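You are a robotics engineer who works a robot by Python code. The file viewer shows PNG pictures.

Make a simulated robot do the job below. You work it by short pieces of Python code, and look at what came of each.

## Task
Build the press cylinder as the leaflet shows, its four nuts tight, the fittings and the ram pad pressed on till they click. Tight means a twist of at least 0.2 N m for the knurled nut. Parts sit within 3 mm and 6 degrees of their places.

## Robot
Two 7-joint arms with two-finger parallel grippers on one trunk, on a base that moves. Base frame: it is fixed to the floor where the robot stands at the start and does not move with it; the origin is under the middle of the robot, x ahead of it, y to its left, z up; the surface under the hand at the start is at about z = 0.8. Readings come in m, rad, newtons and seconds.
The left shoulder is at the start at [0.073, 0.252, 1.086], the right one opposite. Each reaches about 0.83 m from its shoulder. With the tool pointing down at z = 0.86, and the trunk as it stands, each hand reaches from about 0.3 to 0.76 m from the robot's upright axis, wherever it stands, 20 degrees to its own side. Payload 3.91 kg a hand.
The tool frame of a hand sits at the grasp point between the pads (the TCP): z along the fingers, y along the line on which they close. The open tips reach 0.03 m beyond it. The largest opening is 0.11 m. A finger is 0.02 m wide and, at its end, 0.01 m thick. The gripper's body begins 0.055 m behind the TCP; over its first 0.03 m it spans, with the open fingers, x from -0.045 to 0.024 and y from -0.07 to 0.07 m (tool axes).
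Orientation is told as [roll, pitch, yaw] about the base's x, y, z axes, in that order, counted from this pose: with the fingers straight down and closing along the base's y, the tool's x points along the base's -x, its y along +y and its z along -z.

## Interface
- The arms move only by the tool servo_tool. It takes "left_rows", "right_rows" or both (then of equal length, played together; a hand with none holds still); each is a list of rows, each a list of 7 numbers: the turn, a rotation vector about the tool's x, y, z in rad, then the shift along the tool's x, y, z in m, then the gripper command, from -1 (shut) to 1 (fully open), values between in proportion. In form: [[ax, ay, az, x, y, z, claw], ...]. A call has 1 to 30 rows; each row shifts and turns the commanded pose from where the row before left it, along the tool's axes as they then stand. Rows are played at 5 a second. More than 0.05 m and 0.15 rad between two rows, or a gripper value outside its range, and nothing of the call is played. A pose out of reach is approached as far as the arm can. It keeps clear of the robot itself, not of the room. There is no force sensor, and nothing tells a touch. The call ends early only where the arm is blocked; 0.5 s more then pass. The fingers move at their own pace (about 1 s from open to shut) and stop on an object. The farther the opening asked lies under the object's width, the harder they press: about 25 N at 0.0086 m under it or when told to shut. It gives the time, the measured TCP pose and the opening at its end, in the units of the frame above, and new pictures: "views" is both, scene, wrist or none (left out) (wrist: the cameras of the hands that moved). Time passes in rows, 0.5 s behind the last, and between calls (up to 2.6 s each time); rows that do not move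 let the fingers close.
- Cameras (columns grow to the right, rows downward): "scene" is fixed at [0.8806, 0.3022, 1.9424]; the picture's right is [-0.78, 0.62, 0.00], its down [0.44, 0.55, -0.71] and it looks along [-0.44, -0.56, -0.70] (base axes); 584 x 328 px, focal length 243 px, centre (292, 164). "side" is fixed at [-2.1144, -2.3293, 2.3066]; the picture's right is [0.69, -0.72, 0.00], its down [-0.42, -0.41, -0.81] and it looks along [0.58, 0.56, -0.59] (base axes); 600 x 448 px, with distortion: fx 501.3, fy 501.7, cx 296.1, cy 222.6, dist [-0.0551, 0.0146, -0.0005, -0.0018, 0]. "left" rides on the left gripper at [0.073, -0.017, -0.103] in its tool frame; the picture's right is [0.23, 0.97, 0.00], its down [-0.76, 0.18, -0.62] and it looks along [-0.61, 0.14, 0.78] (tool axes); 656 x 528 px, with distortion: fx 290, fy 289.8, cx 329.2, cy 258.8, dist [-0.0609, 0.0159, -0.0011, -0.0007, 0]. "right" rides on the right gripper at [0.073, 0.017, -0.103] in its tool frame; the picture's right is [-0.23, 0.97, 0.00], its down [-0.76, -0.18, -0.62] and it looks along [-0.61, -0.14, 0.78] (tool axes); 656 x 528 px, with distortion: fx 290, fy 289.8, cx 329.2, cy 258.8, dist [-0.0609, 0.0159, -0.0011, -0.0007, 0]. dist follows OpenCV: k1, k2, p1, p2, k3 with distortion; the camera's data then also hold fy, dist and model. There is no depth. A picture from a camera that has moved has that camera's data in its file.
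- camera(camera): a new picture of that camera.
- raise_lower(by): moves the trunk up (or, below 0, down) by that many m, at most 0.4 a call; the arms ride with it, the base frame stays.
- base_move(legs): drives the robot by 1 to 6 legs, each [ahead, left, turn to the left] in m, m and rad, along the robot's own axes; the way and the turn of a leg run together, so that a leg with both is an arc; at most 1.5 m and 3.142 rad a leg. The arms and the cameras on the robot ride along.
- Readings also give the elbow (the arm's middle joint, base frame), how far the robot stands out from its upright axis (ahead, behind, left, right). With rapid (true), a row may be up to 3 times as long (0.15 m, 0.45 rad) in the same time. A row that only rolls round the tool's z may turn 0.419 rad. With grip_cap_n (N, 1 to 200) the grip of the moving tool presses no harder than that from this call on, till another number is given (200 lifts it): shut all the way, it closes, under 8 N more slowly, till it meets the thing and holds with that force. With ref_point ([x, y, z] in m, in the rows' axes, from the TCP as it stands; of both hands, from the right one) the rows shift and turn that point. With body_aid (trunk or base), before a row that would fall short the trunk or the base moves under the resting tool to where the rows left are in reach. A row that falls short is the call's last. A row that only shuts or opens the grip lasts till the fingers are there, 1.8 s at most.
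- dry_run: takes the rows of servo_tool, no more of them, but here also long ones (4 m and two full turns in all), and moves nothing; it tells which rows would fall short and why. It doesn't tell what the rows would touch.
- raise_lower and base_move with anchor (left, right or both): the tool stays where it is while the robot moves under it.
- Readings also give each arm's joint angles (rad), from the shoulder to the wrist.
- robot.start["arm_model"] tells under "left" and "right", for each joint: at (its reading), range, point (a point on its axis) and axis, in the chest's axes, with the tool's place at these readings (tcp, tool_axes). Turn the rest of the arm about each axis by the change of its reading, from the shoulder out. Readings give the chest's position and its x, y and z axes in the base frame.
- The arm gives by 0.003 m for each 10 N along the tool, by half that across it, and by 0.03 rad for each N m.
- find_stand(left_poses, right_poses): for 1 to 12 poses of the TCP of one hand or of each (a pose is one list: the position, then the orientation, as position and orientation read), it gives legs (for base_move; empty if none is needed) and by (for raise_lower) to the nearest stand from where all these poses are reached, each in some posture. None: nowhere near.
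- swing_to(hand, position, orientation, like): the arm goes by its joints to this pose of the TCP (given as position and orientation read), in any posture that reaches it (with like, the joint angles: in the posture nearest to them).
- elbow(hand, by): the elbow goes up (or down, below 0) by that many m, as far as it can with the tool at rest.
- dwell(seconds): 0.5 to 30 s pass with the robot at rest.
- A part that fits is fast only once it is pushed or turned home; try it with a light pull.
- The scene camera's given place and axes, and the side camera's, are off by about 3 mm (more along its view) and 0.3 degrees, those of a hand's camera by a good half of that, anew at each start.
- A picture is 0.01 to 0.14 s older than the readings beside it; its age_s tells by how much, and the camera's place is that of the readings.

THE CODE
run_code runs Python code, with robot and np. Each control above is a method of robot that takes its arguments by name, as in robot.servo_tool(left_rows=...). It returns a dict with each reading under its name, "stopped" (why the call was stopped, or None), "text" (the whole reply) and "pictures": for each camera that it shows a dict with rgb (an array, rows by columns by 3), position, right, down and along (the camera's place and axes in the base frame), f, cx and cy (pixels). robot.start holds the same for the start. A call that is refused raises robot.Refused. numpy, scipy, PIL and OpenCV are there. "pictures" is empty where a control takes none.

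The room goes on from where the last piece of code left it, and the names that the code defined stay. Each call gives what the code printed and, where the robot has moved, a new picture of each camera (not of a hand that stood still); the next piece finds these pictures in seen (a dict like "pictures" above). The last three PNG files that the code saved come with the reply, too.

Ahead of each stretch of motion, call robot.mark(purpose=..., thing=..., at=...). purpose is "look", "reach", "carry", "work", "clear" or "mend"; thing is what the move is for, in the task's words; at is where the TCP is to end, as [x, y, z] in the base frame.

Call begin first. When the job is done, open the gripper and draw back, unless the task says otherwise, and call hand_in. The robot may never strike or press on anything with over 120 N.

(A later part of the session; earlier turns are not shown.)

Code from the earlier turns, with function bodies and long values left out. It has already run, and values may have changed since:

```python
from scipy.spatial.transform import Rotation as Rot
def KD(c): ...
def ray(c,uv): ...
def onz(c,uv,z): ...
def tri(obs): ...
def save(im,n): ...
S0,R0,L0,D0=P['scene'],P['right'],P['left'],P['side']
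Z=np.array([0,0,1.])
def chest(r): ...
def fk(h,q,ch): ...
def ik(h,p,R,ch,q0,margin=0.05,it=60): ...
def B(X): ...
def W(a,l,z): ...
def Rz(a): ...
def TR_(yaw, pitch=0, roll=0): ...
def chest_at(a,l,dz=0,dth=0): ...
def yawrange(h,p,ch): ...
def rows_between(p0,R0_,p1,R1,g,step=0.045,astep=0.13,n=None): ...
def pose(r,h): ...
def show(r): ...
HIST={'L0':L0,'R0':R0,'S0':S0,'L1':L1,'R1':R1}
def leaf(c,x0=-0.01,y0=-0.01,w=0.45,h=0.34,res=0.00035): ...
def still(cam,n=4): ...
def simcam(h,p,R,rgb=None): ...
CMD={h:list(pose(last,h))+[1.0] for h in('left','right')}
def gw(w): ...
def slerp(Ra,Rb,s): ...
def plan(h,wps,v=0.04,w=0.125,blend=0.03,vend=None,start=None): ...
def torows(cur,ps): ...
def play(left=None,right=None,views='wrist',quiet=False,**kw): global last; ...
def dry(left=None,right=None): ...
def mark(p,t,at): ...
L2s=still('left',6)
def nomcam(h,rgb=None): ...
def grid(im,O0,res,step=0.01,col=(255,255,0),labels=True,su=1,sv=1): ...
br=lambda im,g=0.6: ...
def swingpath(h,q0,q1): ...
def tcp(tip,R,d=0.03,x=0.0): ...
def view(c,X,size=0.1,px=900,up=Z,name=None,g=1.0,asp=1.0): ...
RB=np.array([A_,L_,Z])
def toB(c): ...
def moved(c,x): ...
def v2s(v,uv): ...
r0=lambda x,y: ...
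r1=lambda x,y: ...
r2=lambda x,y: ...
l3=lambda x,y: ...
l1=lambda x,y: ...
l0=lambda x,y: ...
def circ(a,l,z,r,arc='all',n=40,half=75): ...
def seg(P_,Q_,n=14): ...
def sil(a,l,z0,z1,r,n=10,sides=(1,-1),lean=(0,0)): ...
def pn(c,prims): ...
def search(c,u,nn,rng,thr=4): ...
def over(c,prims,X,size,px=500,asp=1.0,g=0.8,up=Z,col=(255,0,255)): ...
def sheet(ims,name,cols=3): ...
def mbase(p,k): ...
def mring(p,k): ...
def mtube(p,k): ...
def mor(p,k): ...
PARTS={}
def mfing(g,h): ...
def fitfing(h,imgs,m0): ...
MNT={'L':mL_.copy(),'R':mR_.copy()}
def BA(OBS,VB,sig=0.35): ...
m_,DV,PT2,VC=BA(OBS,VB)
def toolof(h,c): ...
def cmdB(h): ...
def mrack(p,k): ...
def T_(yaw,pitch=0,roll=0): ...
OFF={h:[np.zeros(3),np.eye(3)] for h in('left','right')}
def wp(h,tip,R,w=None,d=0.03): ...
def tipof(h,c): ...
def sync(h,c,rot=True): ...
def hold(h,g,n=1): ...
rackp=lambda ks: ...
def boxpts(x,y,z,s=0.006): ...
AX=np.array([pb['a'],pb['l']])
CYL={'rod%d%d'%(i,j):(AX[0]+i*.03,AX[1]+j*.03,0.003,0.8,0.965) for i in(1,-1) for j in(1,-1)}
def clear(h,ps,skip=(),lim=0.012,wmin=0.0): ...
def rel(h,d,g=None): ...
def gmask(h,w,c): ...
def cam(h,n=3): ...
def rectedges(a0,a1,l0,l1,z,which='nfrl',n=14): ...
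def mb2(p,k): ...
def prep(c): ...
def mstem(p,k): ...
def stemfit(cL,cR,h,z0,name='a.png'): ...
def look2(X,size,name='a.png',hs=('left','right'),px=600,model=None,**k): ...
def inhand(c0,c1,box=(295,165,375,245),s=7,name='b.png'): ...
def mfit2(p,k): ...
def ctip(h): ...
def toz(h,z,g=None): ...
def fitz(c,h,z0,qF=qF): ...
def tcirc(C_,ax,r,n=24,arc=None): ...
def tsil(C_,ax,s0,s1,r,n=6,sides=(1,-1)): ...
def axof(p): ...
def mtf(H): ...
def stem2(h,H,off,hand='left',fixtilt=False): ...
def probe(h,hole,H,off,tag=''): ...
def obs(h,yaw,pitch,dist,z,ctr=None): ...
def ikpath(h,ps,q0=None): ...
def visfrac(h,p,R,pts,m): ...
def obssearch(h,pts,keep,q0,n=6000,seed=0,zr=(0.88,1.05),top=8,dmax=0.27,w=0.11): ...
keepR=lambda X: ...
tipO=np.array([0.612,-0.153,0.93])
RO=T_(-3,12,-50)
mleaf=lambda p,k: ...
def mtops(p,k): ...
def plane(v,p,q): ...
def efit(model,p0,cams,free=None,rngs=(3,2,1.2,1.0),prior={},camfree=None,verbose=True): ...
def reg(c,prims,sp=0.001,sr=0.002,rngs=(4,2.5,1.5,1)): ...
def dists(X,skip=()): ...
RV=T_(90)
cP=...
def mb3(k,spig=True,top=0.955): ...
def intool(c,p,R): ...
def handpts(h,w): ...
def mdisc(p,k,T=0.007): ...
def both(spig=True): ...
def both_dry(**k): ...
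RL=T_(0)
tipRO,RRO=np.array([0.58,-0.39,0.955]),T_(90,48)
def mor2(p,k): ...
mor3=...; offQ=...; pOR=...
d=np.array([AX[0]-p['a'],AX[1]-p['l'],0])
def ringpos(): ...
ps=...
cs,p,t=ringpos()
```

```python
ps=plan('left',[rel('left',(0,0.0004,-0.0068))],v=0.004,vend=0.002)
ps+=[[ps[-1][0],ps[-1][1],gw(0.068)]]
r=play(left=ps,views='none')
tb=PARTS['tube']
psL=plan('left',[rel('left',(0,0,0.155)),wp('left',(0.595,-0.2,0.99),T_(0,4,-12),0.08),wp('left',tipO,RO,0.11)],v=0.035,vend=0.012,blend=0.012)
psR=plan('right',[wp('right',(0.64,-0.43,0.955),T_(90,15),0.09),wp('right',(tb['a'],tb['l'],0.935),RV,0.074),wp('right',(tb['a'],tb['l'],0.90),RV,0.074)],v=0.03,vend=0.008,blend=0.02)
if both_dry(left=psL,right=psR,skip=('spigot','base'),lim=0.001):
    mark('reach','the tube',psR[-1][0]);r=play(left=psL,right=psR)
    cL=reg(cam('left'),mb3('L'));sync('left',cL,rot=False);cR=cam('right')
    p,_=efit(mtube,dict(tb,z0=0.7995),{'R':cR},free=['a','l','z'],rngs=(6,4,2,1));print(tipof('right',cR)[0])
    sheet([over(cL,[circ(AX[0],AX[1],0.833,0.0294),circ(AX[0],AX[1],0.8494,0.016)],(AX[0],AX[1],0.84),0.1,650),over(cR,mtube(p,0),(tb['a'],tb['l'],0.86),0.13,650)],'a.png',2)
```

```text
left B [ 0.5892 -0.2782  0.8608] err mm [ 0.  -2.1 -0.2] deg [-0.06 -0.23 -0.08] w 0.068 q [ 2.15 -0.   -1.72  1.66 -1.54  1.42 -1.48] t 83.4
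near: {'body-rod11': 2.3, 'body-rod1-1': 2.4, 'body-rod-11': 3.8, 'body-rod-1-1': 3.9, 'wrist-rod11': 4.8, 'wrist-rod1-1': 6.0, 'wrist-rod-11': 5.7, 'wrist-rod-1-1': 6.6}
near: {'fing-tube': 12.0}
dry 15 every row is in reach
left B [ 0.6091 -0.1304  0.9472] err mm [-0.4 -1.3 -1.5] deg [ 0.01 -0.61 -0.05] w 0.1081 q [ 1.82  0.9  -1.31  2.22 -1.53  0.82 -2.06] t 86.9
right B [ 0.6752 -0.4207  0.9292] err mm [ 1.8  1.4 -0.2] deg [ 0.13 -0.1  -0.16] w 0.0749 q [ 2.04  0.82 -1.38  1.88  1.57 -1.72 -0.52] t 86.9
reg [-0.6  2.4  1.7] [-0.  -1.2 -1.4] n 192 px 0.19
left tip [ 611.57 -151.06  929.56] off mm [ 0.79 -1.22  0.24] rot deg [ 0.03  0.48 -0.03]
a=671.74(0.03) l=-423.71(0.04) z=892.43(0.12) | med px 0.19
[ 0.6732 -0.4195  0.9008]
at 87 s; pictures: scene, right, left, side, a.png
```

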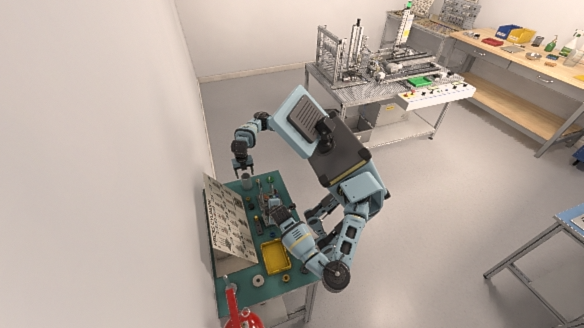

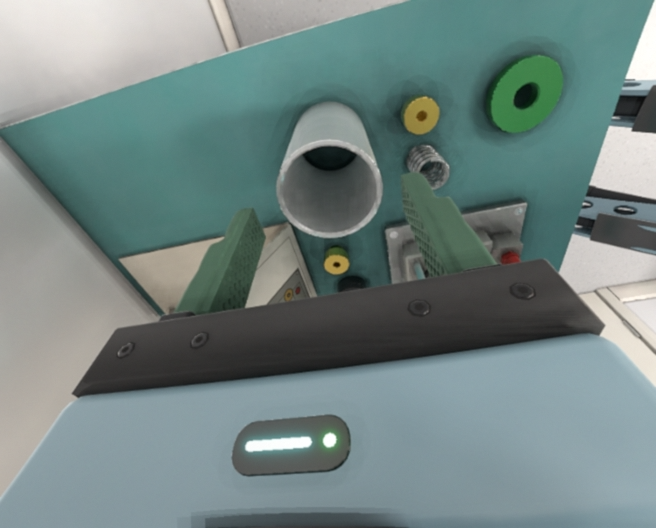

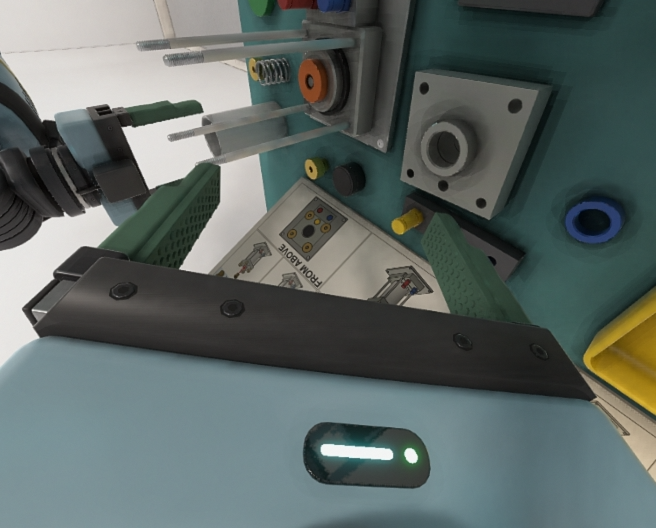

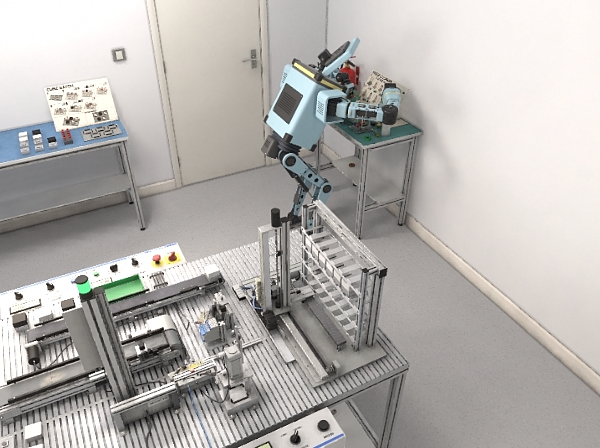

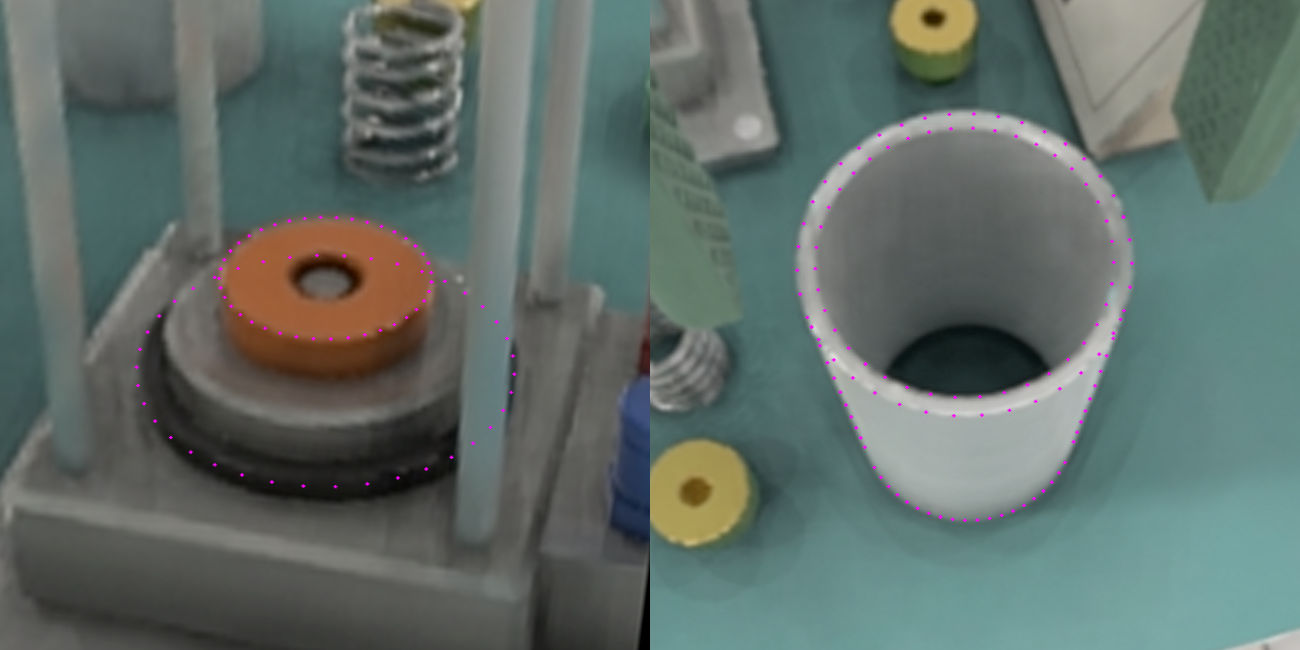

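```python
sync('right',cR,rot=True);pTb=p
ps=plan('right',[wp('right',(p['a'],p['l'],0.89),RV),wp('right',(p['a'],p['l'],0.857),RV,0.07)],v=0.02,vend=0.005,blend=0.008)
ps+=[[ps[-1][0],ps[-1][1],-1.0]]
r=play(right=ps);c=cam('right');t=tipof('right',c)[0]
mt2=lambda p,k:[circ(p['a'],p['l'],p['z'],p['ro'],'near',half=50),circ(p['a'],p['l'],p['z'],p['ri'],'near',half=50),sil(p['a'],p['l'],p['z']-0.09,p['z']-0.05,p['ro']),circ(p['a'],p['l'],p['z']-0.0925,p['ro'],'near',half=70)]
p,_=efit(mt2,pTb,{'R':c},free=['a','l','z'],rngs=(4,3,2,1),prior=dict(z=0.001));offT=np.array([p[k] for k in 'alz'])-t;print(t,offT)
im0=over(c,mt2(p,0),(tb['a'],tb['l'],0.85),0.11,500)
del CYL['tube']
if 0.053<r['right_grip_width']<0.057:
    ta=AX-offT[:2]
    ps=plan('right',[rel('right',(0,0,0.07)),wp('right',(0.65,-0.385,1.04),RV),wp('right',(*ta,1.045),RV),wp('right',(*ta,0.914),RV)],v=0.04,vend=0.005,blend=0.014)
    print(ikpath('right',ps))
    bot=np.array([RB@q[0]-OFF['right'][0]+[0,0,-0.03]+offT-[0,0,0.0925] for q in ps]);print(np.round(bot[5:14],3))
    if both_dry(right=ps,wmin={'right':0.055}):
        mark('carry','the tube',ps[-1][0]);r=play(right=ps)
        cs=both(False);t=tipof('right',cs['R'])[0];g=t+offT
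        def mt3(p,k):
            ax=axof(p);C_=np.array([p['a'],p['l'],p['z']])
            return [tcirc(C_,ax,0.028,24,(-75,75)),tsil(C_,ax,0.003,0.05,0.028,14),tcirc(C_+ax*p['H'],ax,0.028,16,(-50,50))]
        p,_=efit(mt3,dict(a=g[0],l=g[1],z=g[2]-0.0925,ta=0,tl=0,H=0.0925),cs,rngs=(3,2,1.5,1));pT3=p
        print('bottom-axis',(np.array([p['a'],p['l']])-AX)*1e3,'tilt',np.degrees([p['ta']*20,p['tl']*20]),'via tip',(g[:2]-AX)*1e3)
        sheet([im0]+[over(cs[k],mt3(p,k),(AX[0],AX[1],0.88),0.14,500) for k in cs],'a.png',3)
```

```text
right tip [ 673.16 -419.47  900.76] off mm [ 0.27 -2.53 -1.34] rot deg [-0.19  0.09  0.15]
right B [ 0.6724 -0.4251  0.8847] err mm [ 0.4  1.1 -1. ] deg [ 0.36 -0.03 -0.27] w 0.0549 q [ 1.95  0.84 -1.41  1.9   1.49 -1.65 -0.54] t 89.3
a=670.85(0.04) l=-423.39(0.08) z=892.93(0.20) | med px 0.14
[ 0.6706 -0.4237  0.856 ] [0.0002 0.0003 0.0369]
(array([ 2.14,  0.52, -1.47,  2.07,  1.66, -1.67, -0.02]), np.float64(0.0001))
[[ 0.644 -0.373  0.985]
 [ 0.624 -0.34   0.987]
 [ 0.605 -0.307  0.988]
 [ 0.589 -0.279  0.983]
 [ 0.588 -0.277  0.947]
 [ 0.588 -0.277  0.909]
 [ 0.588 -0.277  0.885]
 [ 0.588 -0.277  0.871]
 [ 0.588 -0.277  0.863]]
near: {}
dry 15 every row is in reach
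right B [ 0.5893 -0.2804  0.9428] err mm [ 1.2 -0.1  0.1] deg [ 0.24 -0.03 -0.27] w 0.0549 q [ 2.27  0.52 -1.6   2.07  1.72 -1.55 -0.04] t 92.6
reg [-0.7 -0.6  1.4] [ 0.1 -0.1 -1.4] n 150 px 0.23
reg [-0.6  1.6 -0.3] [ 1.6 -0.8 -0.7] n 123 px 0.22
a=588.88(0.05) l=-279.58(0.05) z=857.50(0.09) ta=-0.11(0.07) tl=0.17(0.03) H=95.62(0.10) | med px 0.12
bottom-axis [ 0.8083 -2.0969] tilt [-0.1272  0.1934] via tip [ 0.8716 -1.7952]
at 93 s; pictures: scene, right, side, a.png
```

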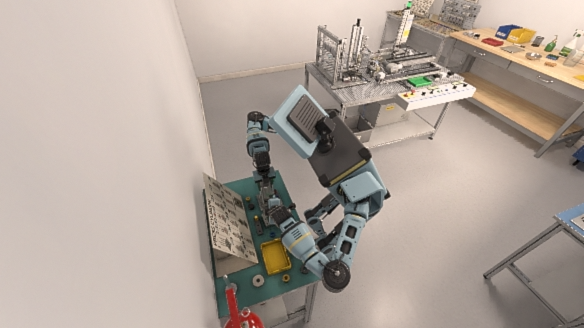

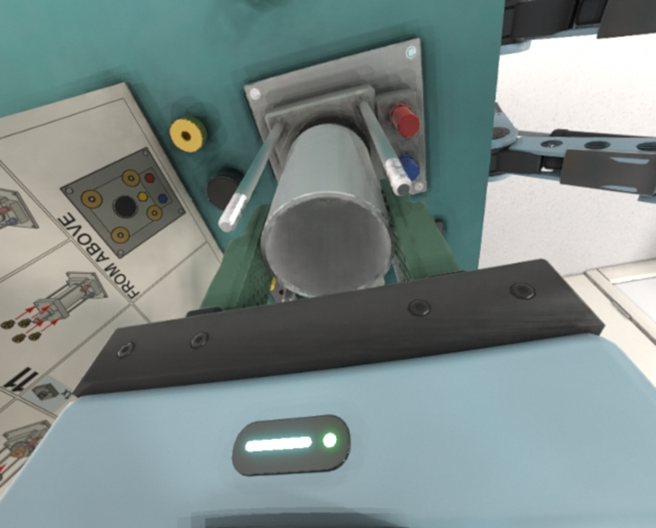

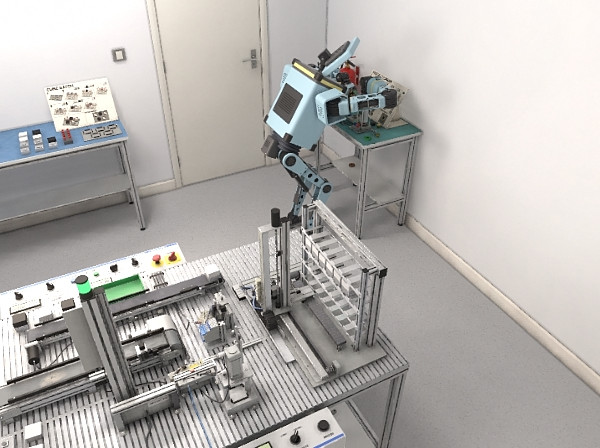

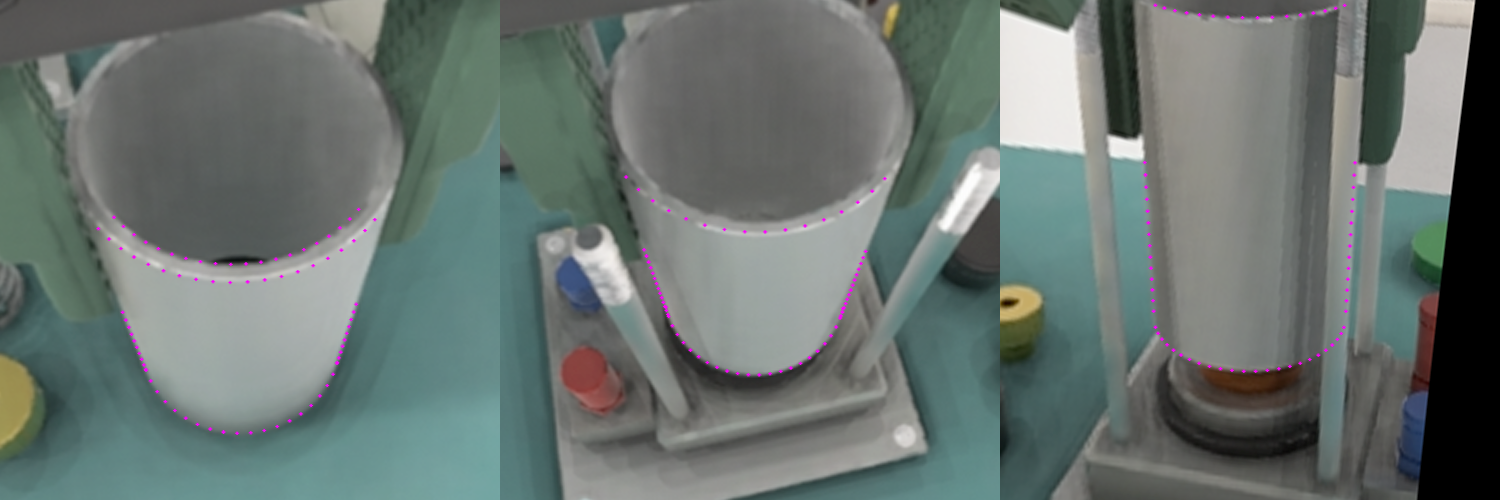

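```python
def tubepos():
    global offTb
    cs=both(False);t=tipof('right',cs['R'])[0];g=t+offTb
    p,_=efit(mt3,dict(pT3,a=g[0],l=g[1],z=g[2]),cs,free=['a','l','z'],rngs=(2,1.5,1),verbose=False)
    d=np.array([p['a']-AX[0],p['l']-AX[1],p['z']]);print('foot',np.round(d*1e3,2),'via tip',np.round((g-[AX[0],AX[1],0])*1e3,2),'give %.1f'%((t[2]-ctip('right')[2])*1e3))
    sheet([over(cs[k],mt3(p,k),(AX[0],AX[1],0.85),0.1,550) for k in cs],'a.png',2);return d,cs
offTb=np.array([p[k] for k in 'alz'])-t;sync('right',cs['R'],rot=False)
r=play(right=plan('right',[rel('right',(-0.0008,0.0019,-0.005)),rel('right',(-0.0008,0.0019,-0.0125))],v=0.005,vend=0.002,blend=0.002))
d,cs=tubepos()
if np.hypot(*d[:2])<0.0015:
    r=play(right=plan('right',[rel('right',(-0.7*d[0],-0.7*d[1],-0.0015)),rel('right',(-0.7*d[0],-0.7*d[1],0.8375-d[2]))],v=0.003,vend=0.0015,blend=0.001))
    d,cs=tubepos()
```

```text
right tip [ 588.72 -279.54  914.09] off mm [-0.61 -0.74 -1.43] rot deg [-0.27  0.07  0.37]
right B [ 0.5862 -0.2778  0.9285] err mm [-1.1  0.6 -1.7] deg [ 0.36 -0.03 -0.27] w 0.0549 q [ 2.24  0.52 -1.62  2.08  1.69 -1.53 -0.02] t 93.9
reg [ 1.5 -0.8 -0.3] [ 0.1 -1.6 -1.4] n 136 px 0.22
reg [-0.6  1.5 -0.6] [ 0.9 -1.2 -0.5] n 131 px 0.22
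foot [ -1.35  -0.07 843.29] via tip [ -1.47  -0.1  842.94] give -2.1
right B [ 0.5873 -0.2773  0.925 ] err mm [-1.   1.1  0.6] deg [ 0.24 -0.09 -0.27] w 0.0549 q [ 2.24  0.52 -1.63  2.08  1.68 -1.52 -0.02] t 94.8
reg [-0.6 -0.1 -0.4] [ 2.7 -1.7  0.6] n 144 px 0.23
reg [-0.7  1.6 -0.5] [ 1.  -1.  -0.4] n 121 px 0.16
foot [ -0.18   0.39 839.52] via tip [ -0.17   0.49 839.31] give 0.1
at 95 s; pictures: scene, right, side, a.png
```

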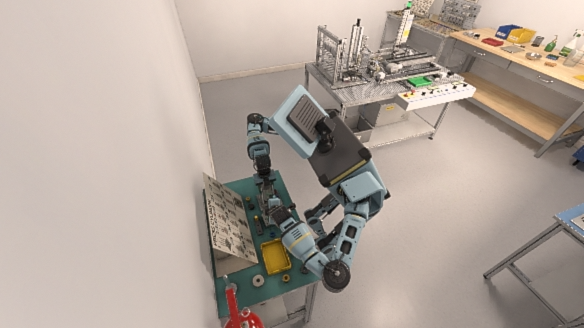

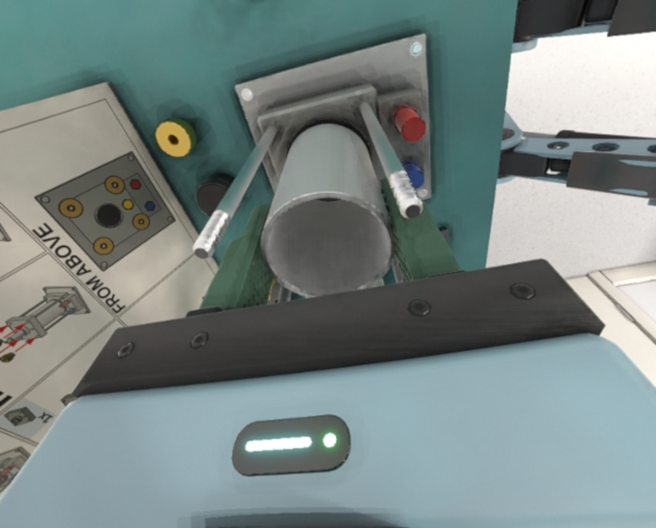

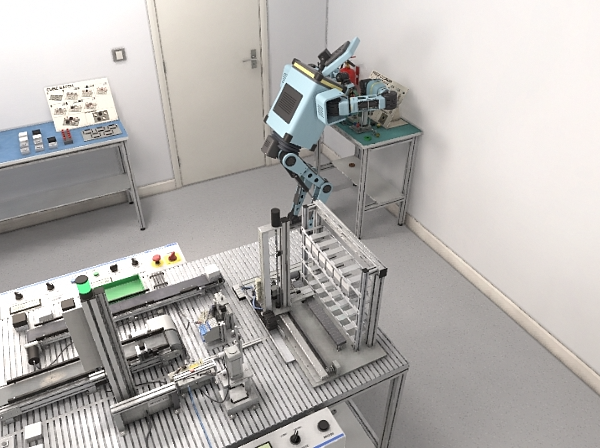

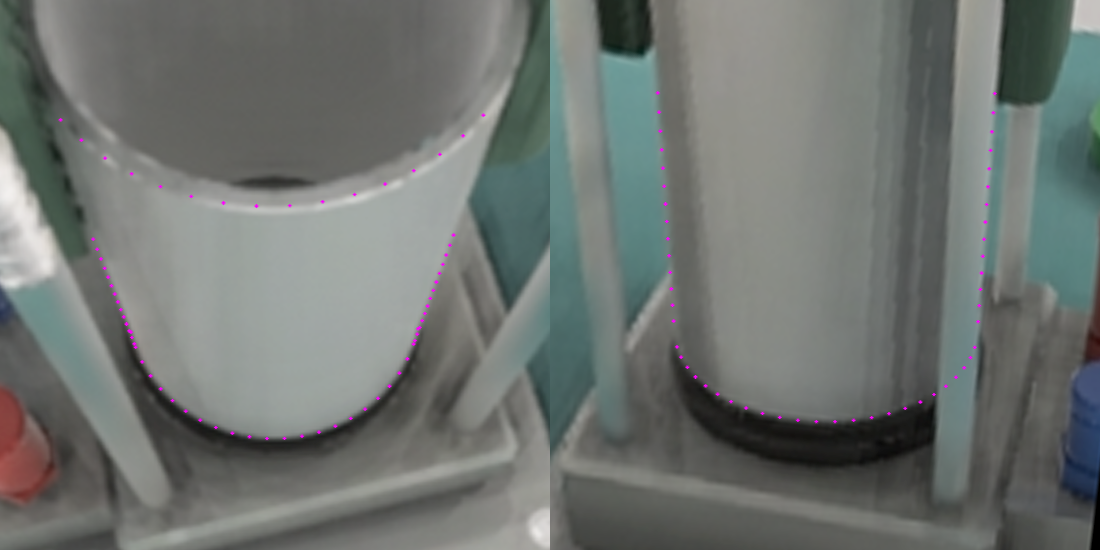

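```python
r=play(right=plan('right',[rel('right',(0.0001,-0.0002,-0.0085))],v=0.003,vend=0.0015))
d,cs=tubepos()
```

```text
right B [ 0.5882 -0.2789  0.921 ] err mm [-0.2 -0.3  5.1] deg [ 0.42 -0.15 -0.1 ] w 0.0549 q [ 2.22  0.52 -1.63  2.08  1.66 -1.52 -0.03] t 96.0
reg [ 0.6 -0.6  0.9] [ 2.5 -1.1 -0.1] n 145 px 0.24
reg [-0.4  1.6 -0.5] [ 0.9 -0.8 -1. ] n 122 px 0.19
foot [ -0.04   0.31 835.24] via tip [ -0.06   0.14 834.99] give 4.3
at 96 s; pictures: scene, right, side, a.png
```

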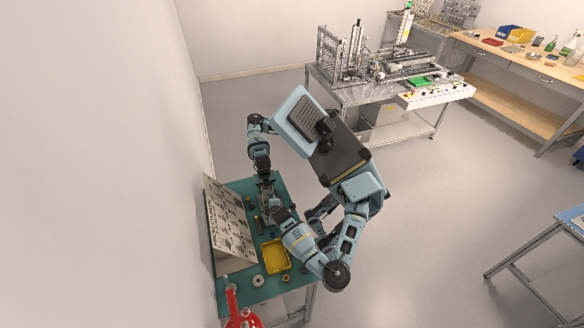

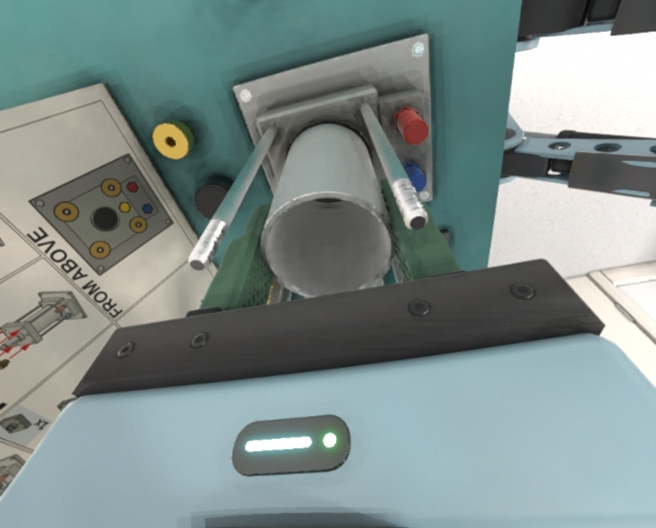

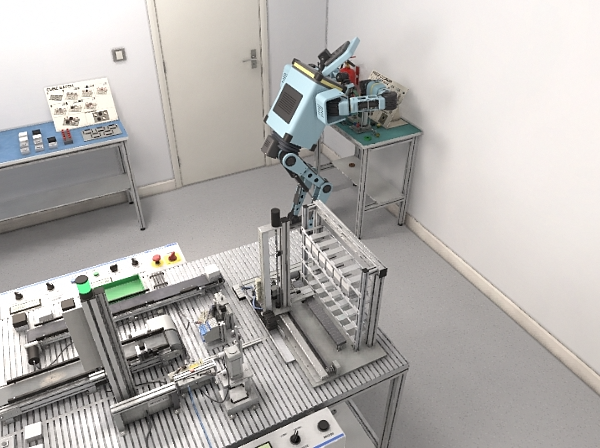

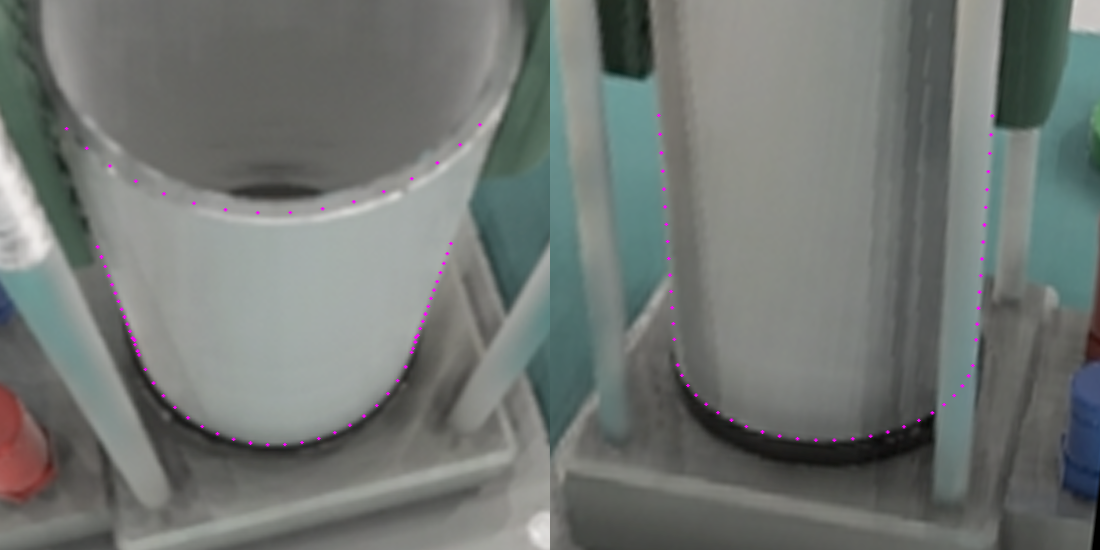

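```python
L2b=moved(toB(L2s),MNT['L']);S0b=toB(S0)
vv=[view(L2b,np.array([0.864,0.127,0.90]),0.3,500),view(VC['L0'],np.array([0.864,0.127,0.82]),0.2,500),view(S0b,np.array([0.864,0.127,0.90]),0.35,500),view(VC['L3'],np.array([0.864,0.127,0.85]),0.25,500),view(HIST['L4'],np.array([0.864,0.127,0.85]),0.25,500),view(VC['L1'],np.array([0.864,0.127,0.85]),0.25,500)]
sheet([br(v['rgb'],0.9) for v in vv],'a.png',3)
print(onz(cP,[(52,108),(192,305)],0.7995))
```

```text
[[ 0.9278 -0.4967  0.7995]
 [ 0.9314 -0.3324  0.7995]]
at 96 s; pictures: a.png
```

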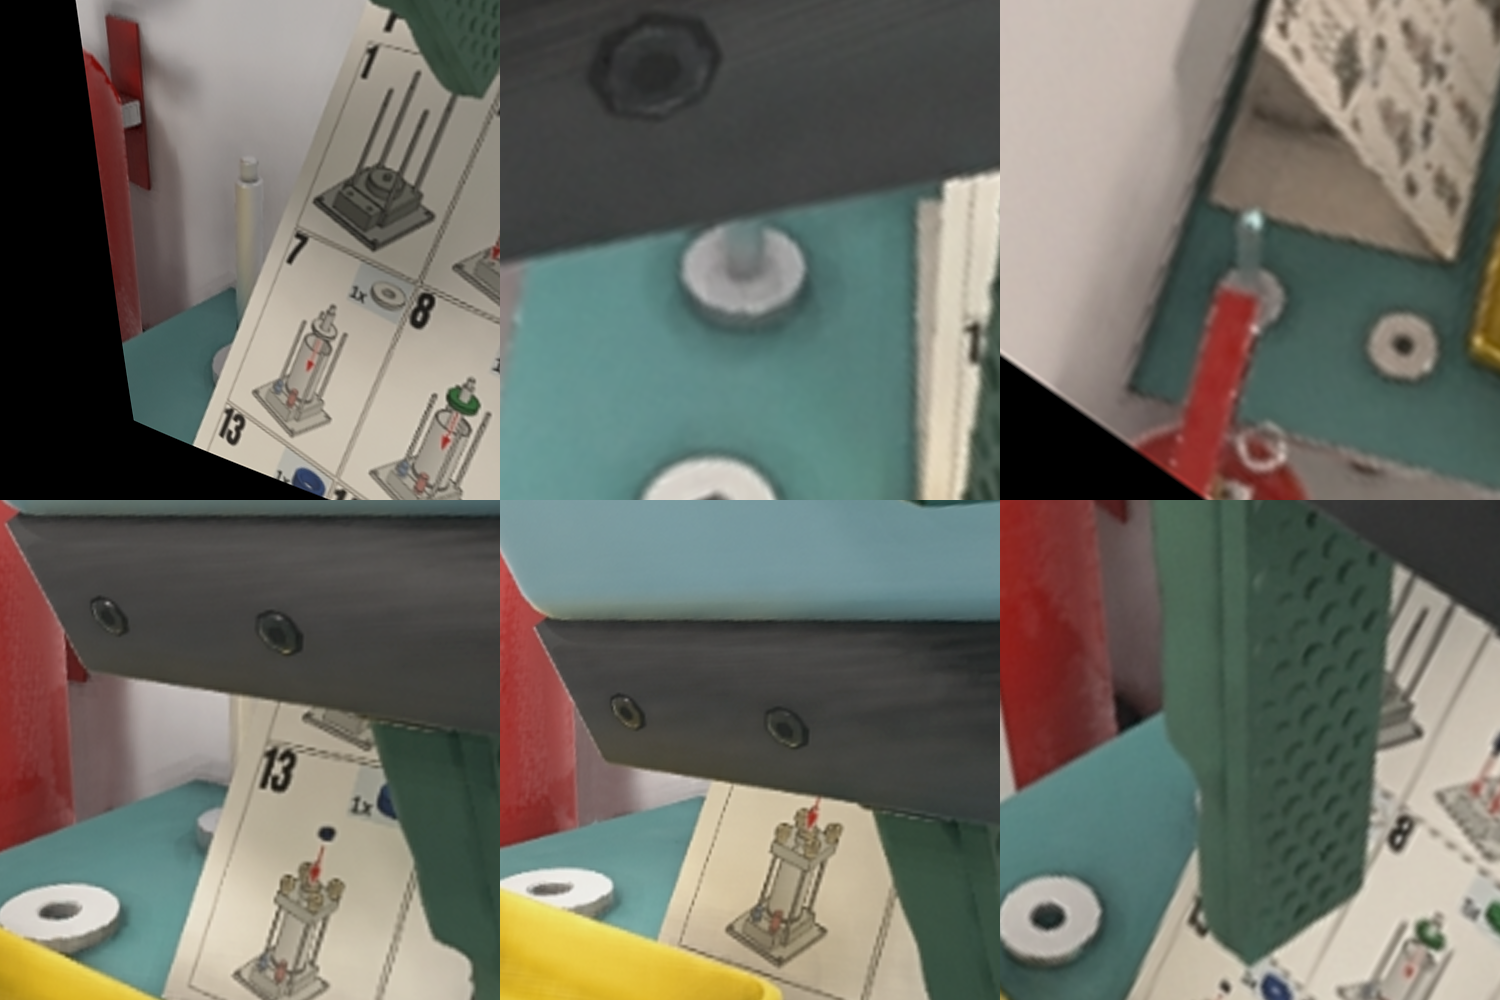

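```python
print(tri([(vv[0],(248,160)),(vv[2],(253,216))]))
d0=onz(vv[1],(244,269),0.809);print(d0,np.linalg.norm(onz(vv[1],(306,269),0.809)-d0))
def onvert(v,uv,al):
    d=ray(v,uv);o=v['position'];s=((np.array(al)-o[:2])@d[:2])/(d[:2]@d[:2]);return o+d*s
print('top',onvert(vv[0],(248,160),d0[:2]),'shoulder',onvert(vv[0],(248,181),d0[:2]))
print('leaflet foot',onz(vv[1],(418,300),0.80),onz(vv[1],(420,205),0.80))
for uv in[(195,440),(300,175),(368,5)]:
    d=ray(vv[0],uv);o=vv[0]['position'];n=np.array([-0.866,0,0.5]);print(o+d*((np.array([0.7225,0,0.8])-o)@n)/(d@n))
print('ext',tri([(S0b,(226,280)),(toB(D0),(357,66))]))
```

```text
(array([0.8621, 0.1272, 0.9587]), [array([-0.6,  0.3]), array([-0.3, -0.5])])
[0.8639 0.1294 0.809 ] 0.025083527243253235
top [0.8644 0.129  0.9576] shoulder [0.8643 0.129  0.9446]
leaflet foot [0.8599 0.0586 0.8   ] [0.9156 0.0576 0.8   ]
[0.7602 0.0579 0.8652]
[0.8282 0.0573 0.9831]
[0.8682 0.0567 1.0524]
ext (array([0.8466, 0.193 , 1.065 ]), [array([0.1, 0. ]), array([ 0., -0.])])
at 96 s; pictures: none, as the robot has not moved
```

```python
Xe=np.array([0.87,0.33,1.05]);D0b=toB(D0)
vv=[view(VC['L1'],Xe,0.6,500),view(S0b,Xe,0.6,500),view(D0b,Xe,0.8,500),view(VC['L0'],Xe,0.7,500),view(L2b,Xe,0.6,500),view(toB(robot.camera(camera='side')['pictures']['side']),Xe,0.8,500)]
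sheet([v['rgb'] for v in vv],'a.png',3)
```

```text
at 96 s; pictures: a.png
```

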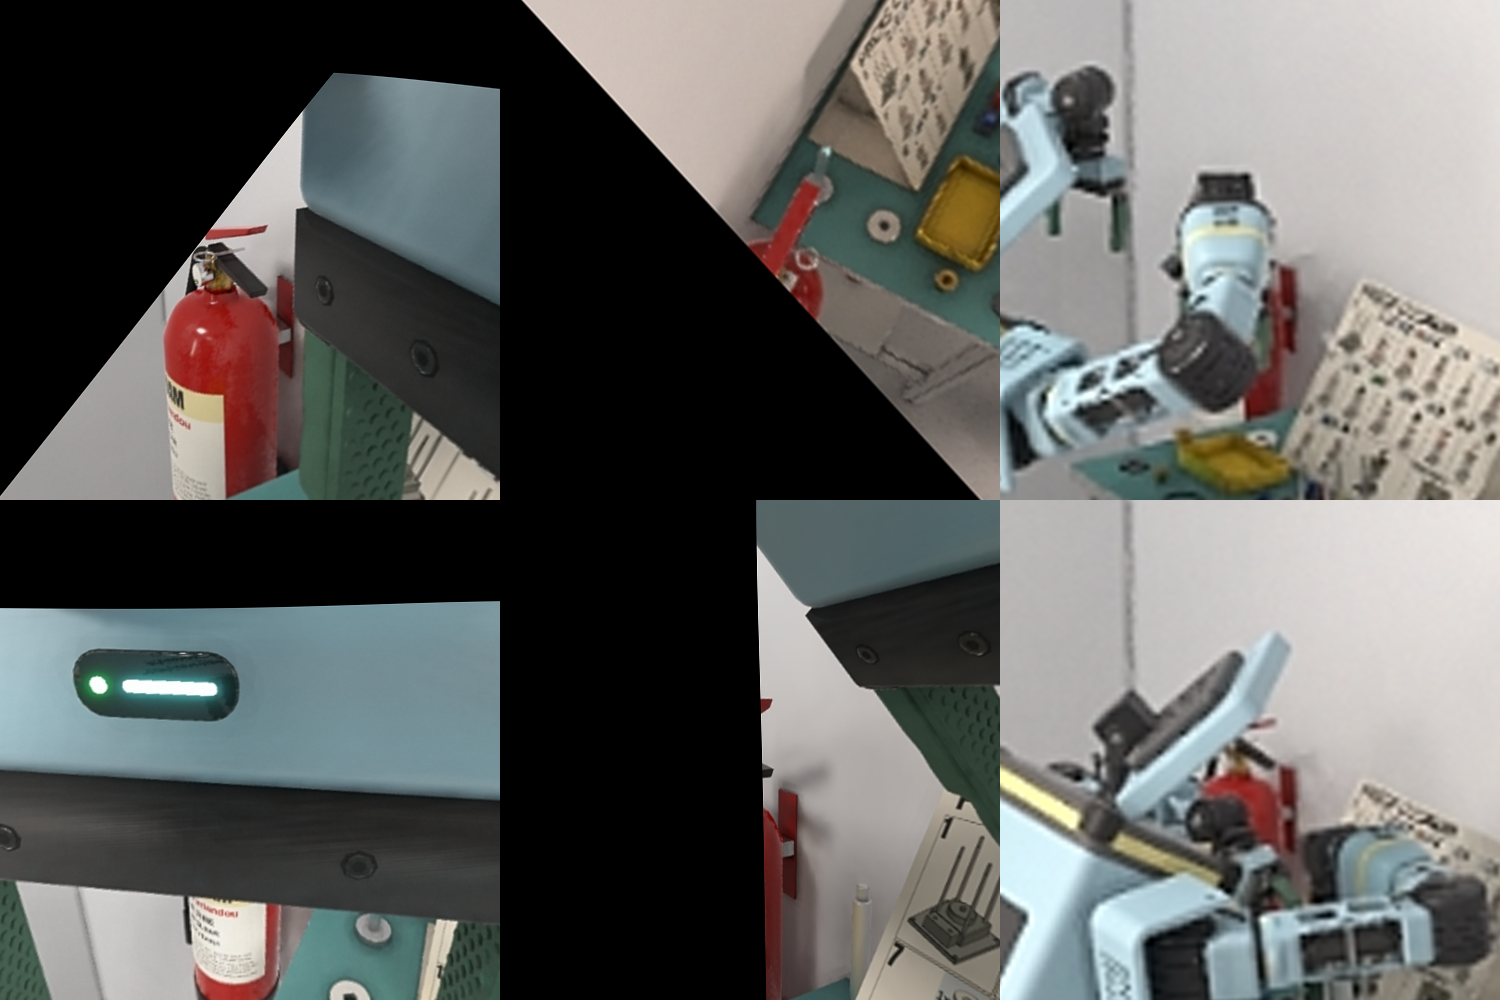

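```python
print('lever',tri([(vv[0],(266,228)),(vv[1],(311,183)),(vv[5],(274,220))]))
print('handle',tri([(vv[0],(264,292)),(vv[5],(273,265))]))
print('neck',tri([(vv[0],(220,285)),(vv[5],(238,270))]))
print('bracket',tri([(vv[0],(285,278)),(vv[5],(288,267)),(vv[4],(289,291))]))
```

```text
lever (array([0.8437, 0.2405, 1.1188]), [array([ 3.4, -6.8]), array([-2.7, -5.5]), array([-6.3,  5.7])])
handle (array([0.7891, 0.1499, 1.0908]), [array([3.3, 1.6]), array([-1.9, -0.8])])
neck (array([0.7929, 0.2498, 1.0541]), [array([1.1, 1.2]), array([-0.8, -0.8])])
bracket (array([0.9371, 0.3398, 0.9967]), [array([ 6.7, -2. ]), array([-6.9,  5.6]), array([ 2. , -4.7])])
at 96 s; pictures: none, as the robot has not moved
```

```python
CYL['ext']=(0.85,0.35,0.125,0.6,1.135);CYL['piston']=(0.8635,0.129,0.007,0.8,0.958);CYL['tubeIn']=(AX[0],AX[1],0.028,0.8,0.93)
def dists(X,skip=()):
    D={}
    for n,(a,l,r,z0,z1) in CYL.items():
        if n in skip: continue
        dr=np.hypot(X[:,0]-a,X[:,1]-l)-r;dz=np.maximum(X[:,2]-z1,z0-X[:,2])
        D[n]=np.min(np.where((dr>0)&(dz>0),np.hypot(dr,dz),np.maximum(dr,dz)))
    dn=-(X[:,0]-0.7225)*0.866+(X[:,2]-0.8)*0.5;dl=np.maximum(X[:,1]-0.060,-0.362-X[:,1])
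    D['leaflet']=np.min(np.maximum(np.maximum(dn,dl),X[:,2]-1.075))
    D['tray']=np.min(np.maximum(np.maximum(np.abs(X[:,0]-0.640)-0.058,np.abs(X[:,1]-0.060)-0.08),X[:,2]-0.832))
    D['table']=np.min(X[:,2]-0.7995);D['wall']=np.min(0.932-X[:,0])
    return D
for pit,yaw in[(15,0),(20,0),(20,10),(25,0)]:
    RP=T_(yaw,pit)
    psL=plan('left',[wp('left',(0.68,0.06,0.96),T_(yaw,pit,-10),0.06),wp('left',(0.78,0.131,0.945),RP,0.035),wp('left',(0.835,0.130,0.93),RP,0.035)],v=0.04,vend=0.008,blend=0.04)
    q,e=ikpath('left',psL);print(pit,yaw,q,e);clear('left',psL+[list(wp('left',(0.864,0.129,0.922),RP,0.035))],lim=0.03)
    ps2=plan('left',[wp('left',(0.864,0.129,0.922),RP),wp('left',(0.80,0.13,0.98),RP),wp('left',(0.63,-0.1,1.09),T_(-10,pit)),wp('left',(AX[0],AX[1],1.10),T_(-10,pit)),wp('left',(AX[0],AX[1],0.972),T_(-10,pit))],v=0.045,start=psL[-1])
    print(ikpath('left',ps2,q));dry(left=psL+ps2)
```

```text
15 0 [ 2.15  0.79 -1.47  1.38 -1.71  1.49 -2.55] 0.0001
near: {'fing-piston': 10.2, 'body-leaflet': 13.0}
(array([ 2.37,  0.03, -1.51,  1.81, -1.56,  1.58, -1.52]), np.float64(0.0003))
dry 32 left hand would fall short: row 24, 25, 26, 27, 28, 29, 30 (row 24: the arm would meet the robot's body; short by 0.038 m and 0.0 rad; no clear posture reaches the last pose from here; it does with the base 0.0 m ahead and -0.1 to the left; with body_aid the robot looks for a place from which the rows are in reach)
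20 0 [ 2.13  0.84 -1.46  1.48 -1.78  1.42 -2.5 ] 0.0001
near: {'fing-piston': 10.2, 'body-leaflet': 13.0}
(array([ 2.38,  0.03, -1.52,  1.87, -1.64,  1.59, -1.46]), np.float64(0.0003))
dry 32 left hand would fall short: row 23, 24, 25, 26, 27, 28, 29, 30 (row 23: the arm would meet the robot's body; short by 0.014 m and 0.0 rad; no clear posture reaches the last pose from here; it does with the base 0.0 m ahead and -0.1 to the left; with body_aid the robot looks for a place from which the rows are in reach)
20 10 [ 2.15  0.82 -1.49  1.48 -1.81  1.46 -2.3 ] 0.0001
near: {'fing-piston': 8.6, 'body-leaflet': 5.9, 'wrist-leaflet': 29.6}
(array([ 2.38,  0.03, -1.52,  1.87, -1.64,  1.59, -1.46]), np.float64(0.0003))
dry 33 left hand would fall short: row 24, 25, 26, 27, 28, 29, 30 (row 24: the arm would meet the robot's body; short by 0.014 m and 0.0 rad; no clear posture reaches the last pose from here; it does with the base 0.0 m ahead and -0.1 to the left; with body_aid the robot looks for a place from which the rows are in reach)
25 0 [ 2.11  0.89 -1.45  1.57 -1.85  1.36 -2.44] 0.0001
near: {'fing-piston': 10.2, 'body-leaflet': 13.0}
(array([ 2.37,  0.02, -1.52,  1.93, -1.73,  1.6 , -1.4 ]), np.float64(0.0003))
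dry 32 left hand would fall short: row 23, 24, 25, 26, 27, 28, 29, 30 (row 23: the arm would meet the robot's body; short by 0.027 m and 0.0 rad; no clear posture reaches the last pose from here; it does with the base 0.0 m ahead and -0.1 to the left; with body_aid the robot looks for a place from which the rows are in reach)
at 96 s; pictures: scene, side
```

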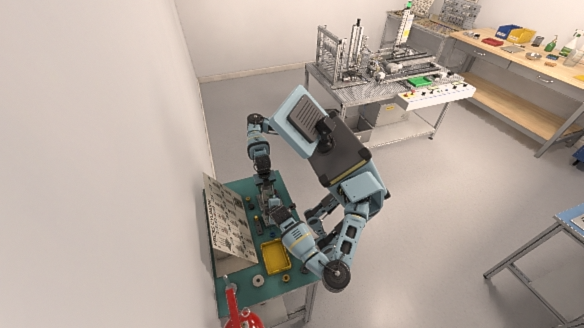

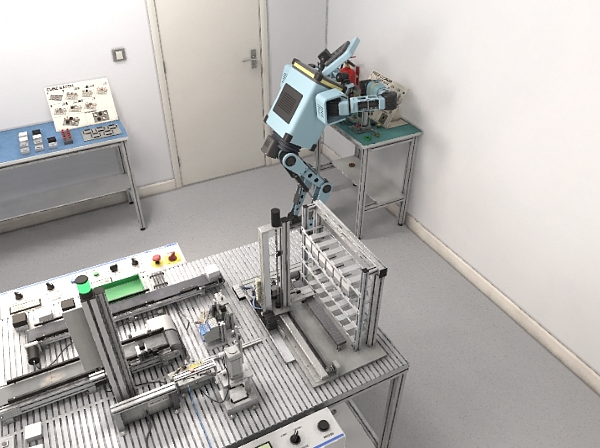

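```python
mark('clear','the tube',CMD['right'][0]+Z*0.09)
ps=plan('right',[rel('right',(0,0,0.004))],v=0.004,vend=0.004);ps+=[[ps[-1][0],ps[-1][1],gw(0.068)]]
play(right=ps,views='none',quiet=True)
RP=T_(0,15)
psR=plan('right',[rel('right',(0,0,0.09)),wp('right',(0.583,-0.345,0.985),T_(90,18),0.08),wp('right',tipRO,RRO,0.11)],v=0.035,vend=0.012,blend=0.012)
psL=plan('left',[wp('left',(0.68,0.06,0.96),T_(0,15,-10),0.06),wp('left',(0.78,0.131,0.95),RP,0.035),wp('left',(0.835,0.130,0.94),RP,0.035)],v=0.04,vend=0.008,blend=0.04)
if both_dry(left=psL,right=psR,skip=('tubeIn',)):
    mark('reach','the piston rod',psL[-1][0]);r=play(left=psL,right=psR)
    def mb4(k): return mb3(k,False)
    cR=reg(cam('right'),mb4('R'));sync('right',cR,rot=False);cL=cam('left')
    pt_,_=efit(mtube,dict(a=AX[0],l=AX[1],z=0.929,ro=0.028,ri=0.025,z0=0.835),{'R':cR},free=['z','z0'],rngs=(3,2,1))
    sheet([over(cR,mtube(pt_,0),(AX[0],AX[1],0.89),0.17,600),over(cL,[],(0.8635,0.129,0.88),0.16,600)],'a.png',2)
    for yw in(0,-20,20):
        ps2=plan('left',[wp('left',(0.864,0.129,0.922),RP),wp('left',(0.80,0.13,0.98),RP),wp('left',(0.66,-0.1,1.09),T_(yw,15)),wp('left',(AX[0],AX[1],1.10),T_(yw,15)),wp('left',(AX[0],AX[1],0.972),T_(yw,15))],v=0.045)
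        dry(left=ps2)
```

```text
near: {}
near: {}
dry 13 every row is in reach
left B [0.8269 0.1278 0.9676] err mm [-1.1 -0.9 -1.6] deg [-0.    0.1   0.21] w 0.0344 q [ 2.14  0.79 -1.43  1.38 -1.73  1.52 -2.55] t 99.9
right B [ 0.5799 -0.4133  0.9751] err mm [ 0.5 -0.3  1.5] deg [ 0.03 -0.13 -0.03] w 0.1076 q [ 1.92  1.34 -1.31  2.19  2.19 -1.06 -0.87] t 99.9
reg [-0.5 -0.   0.2] [-0.7  1.3  0.7] n 188 px 0.33
right tip [ 579.33 -391.24  954.65] off mm [ 0.06  0.5  -1.08] rot deg [0.12 0.03 0.13]
z=929.45(0.07) z0=834.93(0.08) | med px 0.21
dry 19 left hand would fall short: row 14 (row 14: the arm would meet the robot's body; short by 0.021 m and 0.0 rad; another posture of the arm reaches the last pose; with body_aid the robot looks for a place from which the rows are in reach)
dry 19 every row is in reach
dry 19 left hand would fall short: row 14 (row 14: the arm would meet the robot's body; short by 0.032 m and 0.0 rad; another posture of the arm reaches the last pose; with body_aid the robot looks for a place from which the rows are in reach)
at 100 s; pictures: scene, right, left, side, a.png
```

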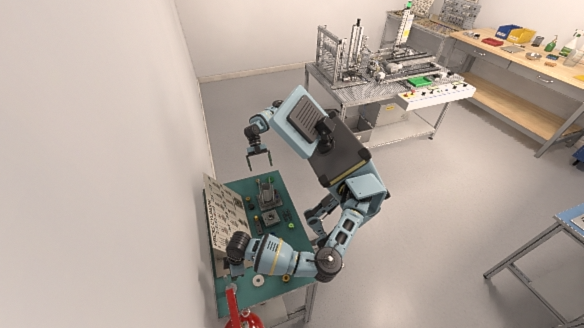

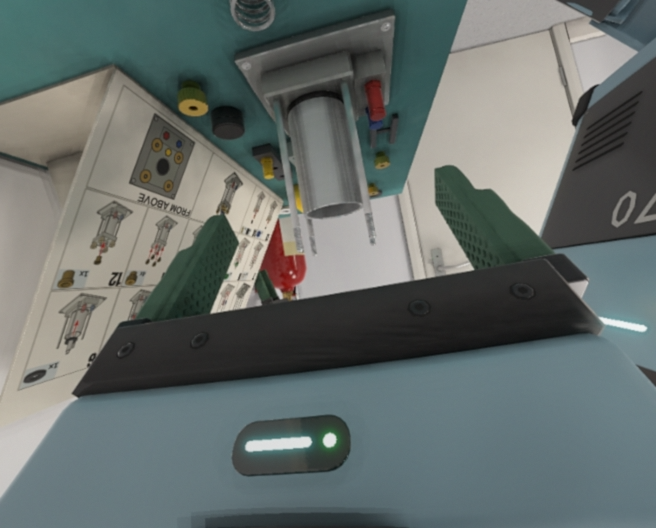

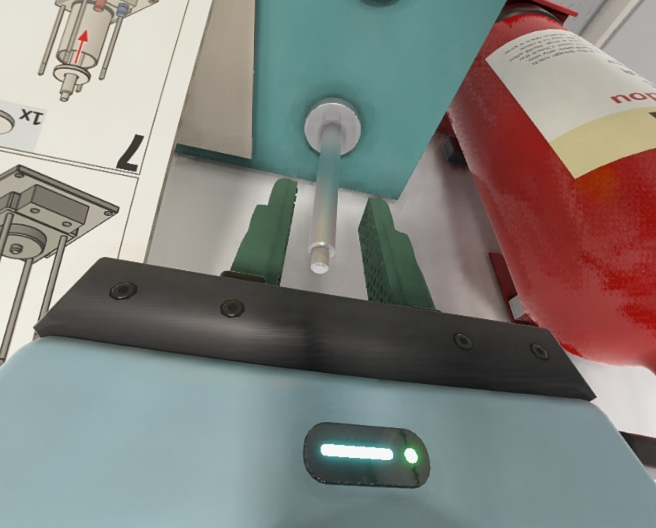

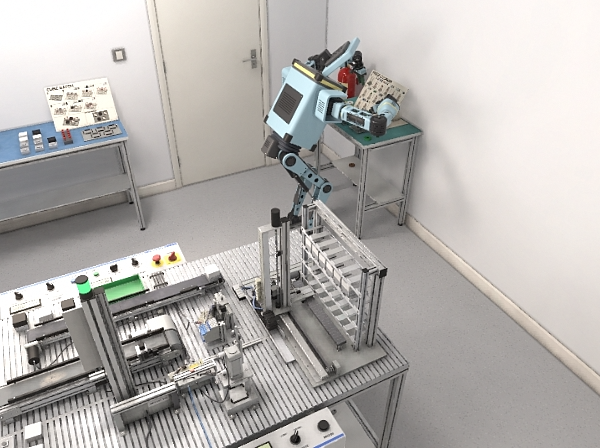

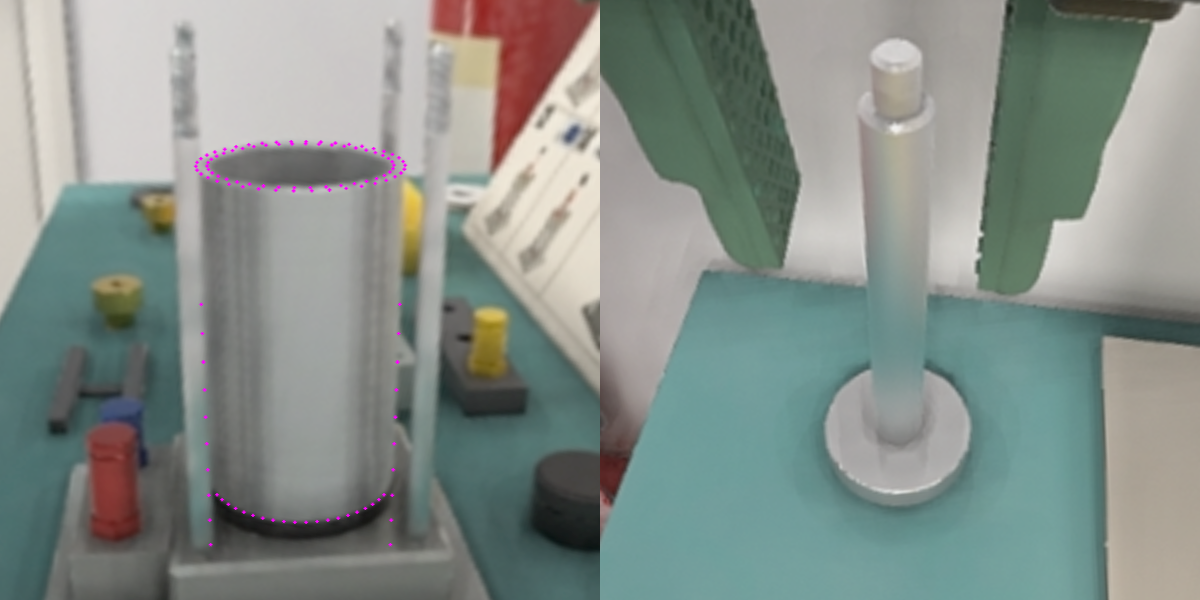

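```python
def mpis(p,k):
    a,l,z=p['a'],p['l'],p['z']
    return [circ(a,l,z+p['t'],p['ro'],'far',half=100),circ(a,l,z,p['ro'],'near',half=65),circ(a,l,z+p['t'],p['ro'],'near',half=60),sil(a,l,z+0.03,z+p['hs']-0.004,p['rr'],n=16),
            circ(a,l,z+p['hs'],p['rr'],'near',n=20,half=70),sil(a,l,z+p['hs']+0.004,z+p['ht']-0.003,p['re'],n=5),circ(a,l,z+p['ht'],p['re']-0.0008,'far',n=16,half=60)]
pP=dict(a=0.8635,l=0.129,z=0.7995,t=0.009,ro=0.024,rr=0.007,hs=0.1445,ht=0.158,re=0.005)
pP,C=efit(mpis,pP,{'c':cL},free=['a','l','t','ro','rr','hs','ht','re'],rngs=(5,3,2,1.5,1))
im0=over(cL,mpis(pP,0),(0.8635,0.129,0.88),0.16,600)
sync('left',cL,rot=True)
save(im0,'a.png')
```

```text
a=865.38(0.13) l=130.09(0.04) t=9.24(0.24) ro=24.56(0.07) rr=7.97(0.06) hs=145.46(0.21) ht=155.92(0.14) re=5.01(0.06) | med px 0.11
left tip [833.65 127.57 938.56] off mm [2.1  1.23 1.67] rot deg [ 0.01 -0.09 -0.29]
at 100 s; pictures: a.png
```

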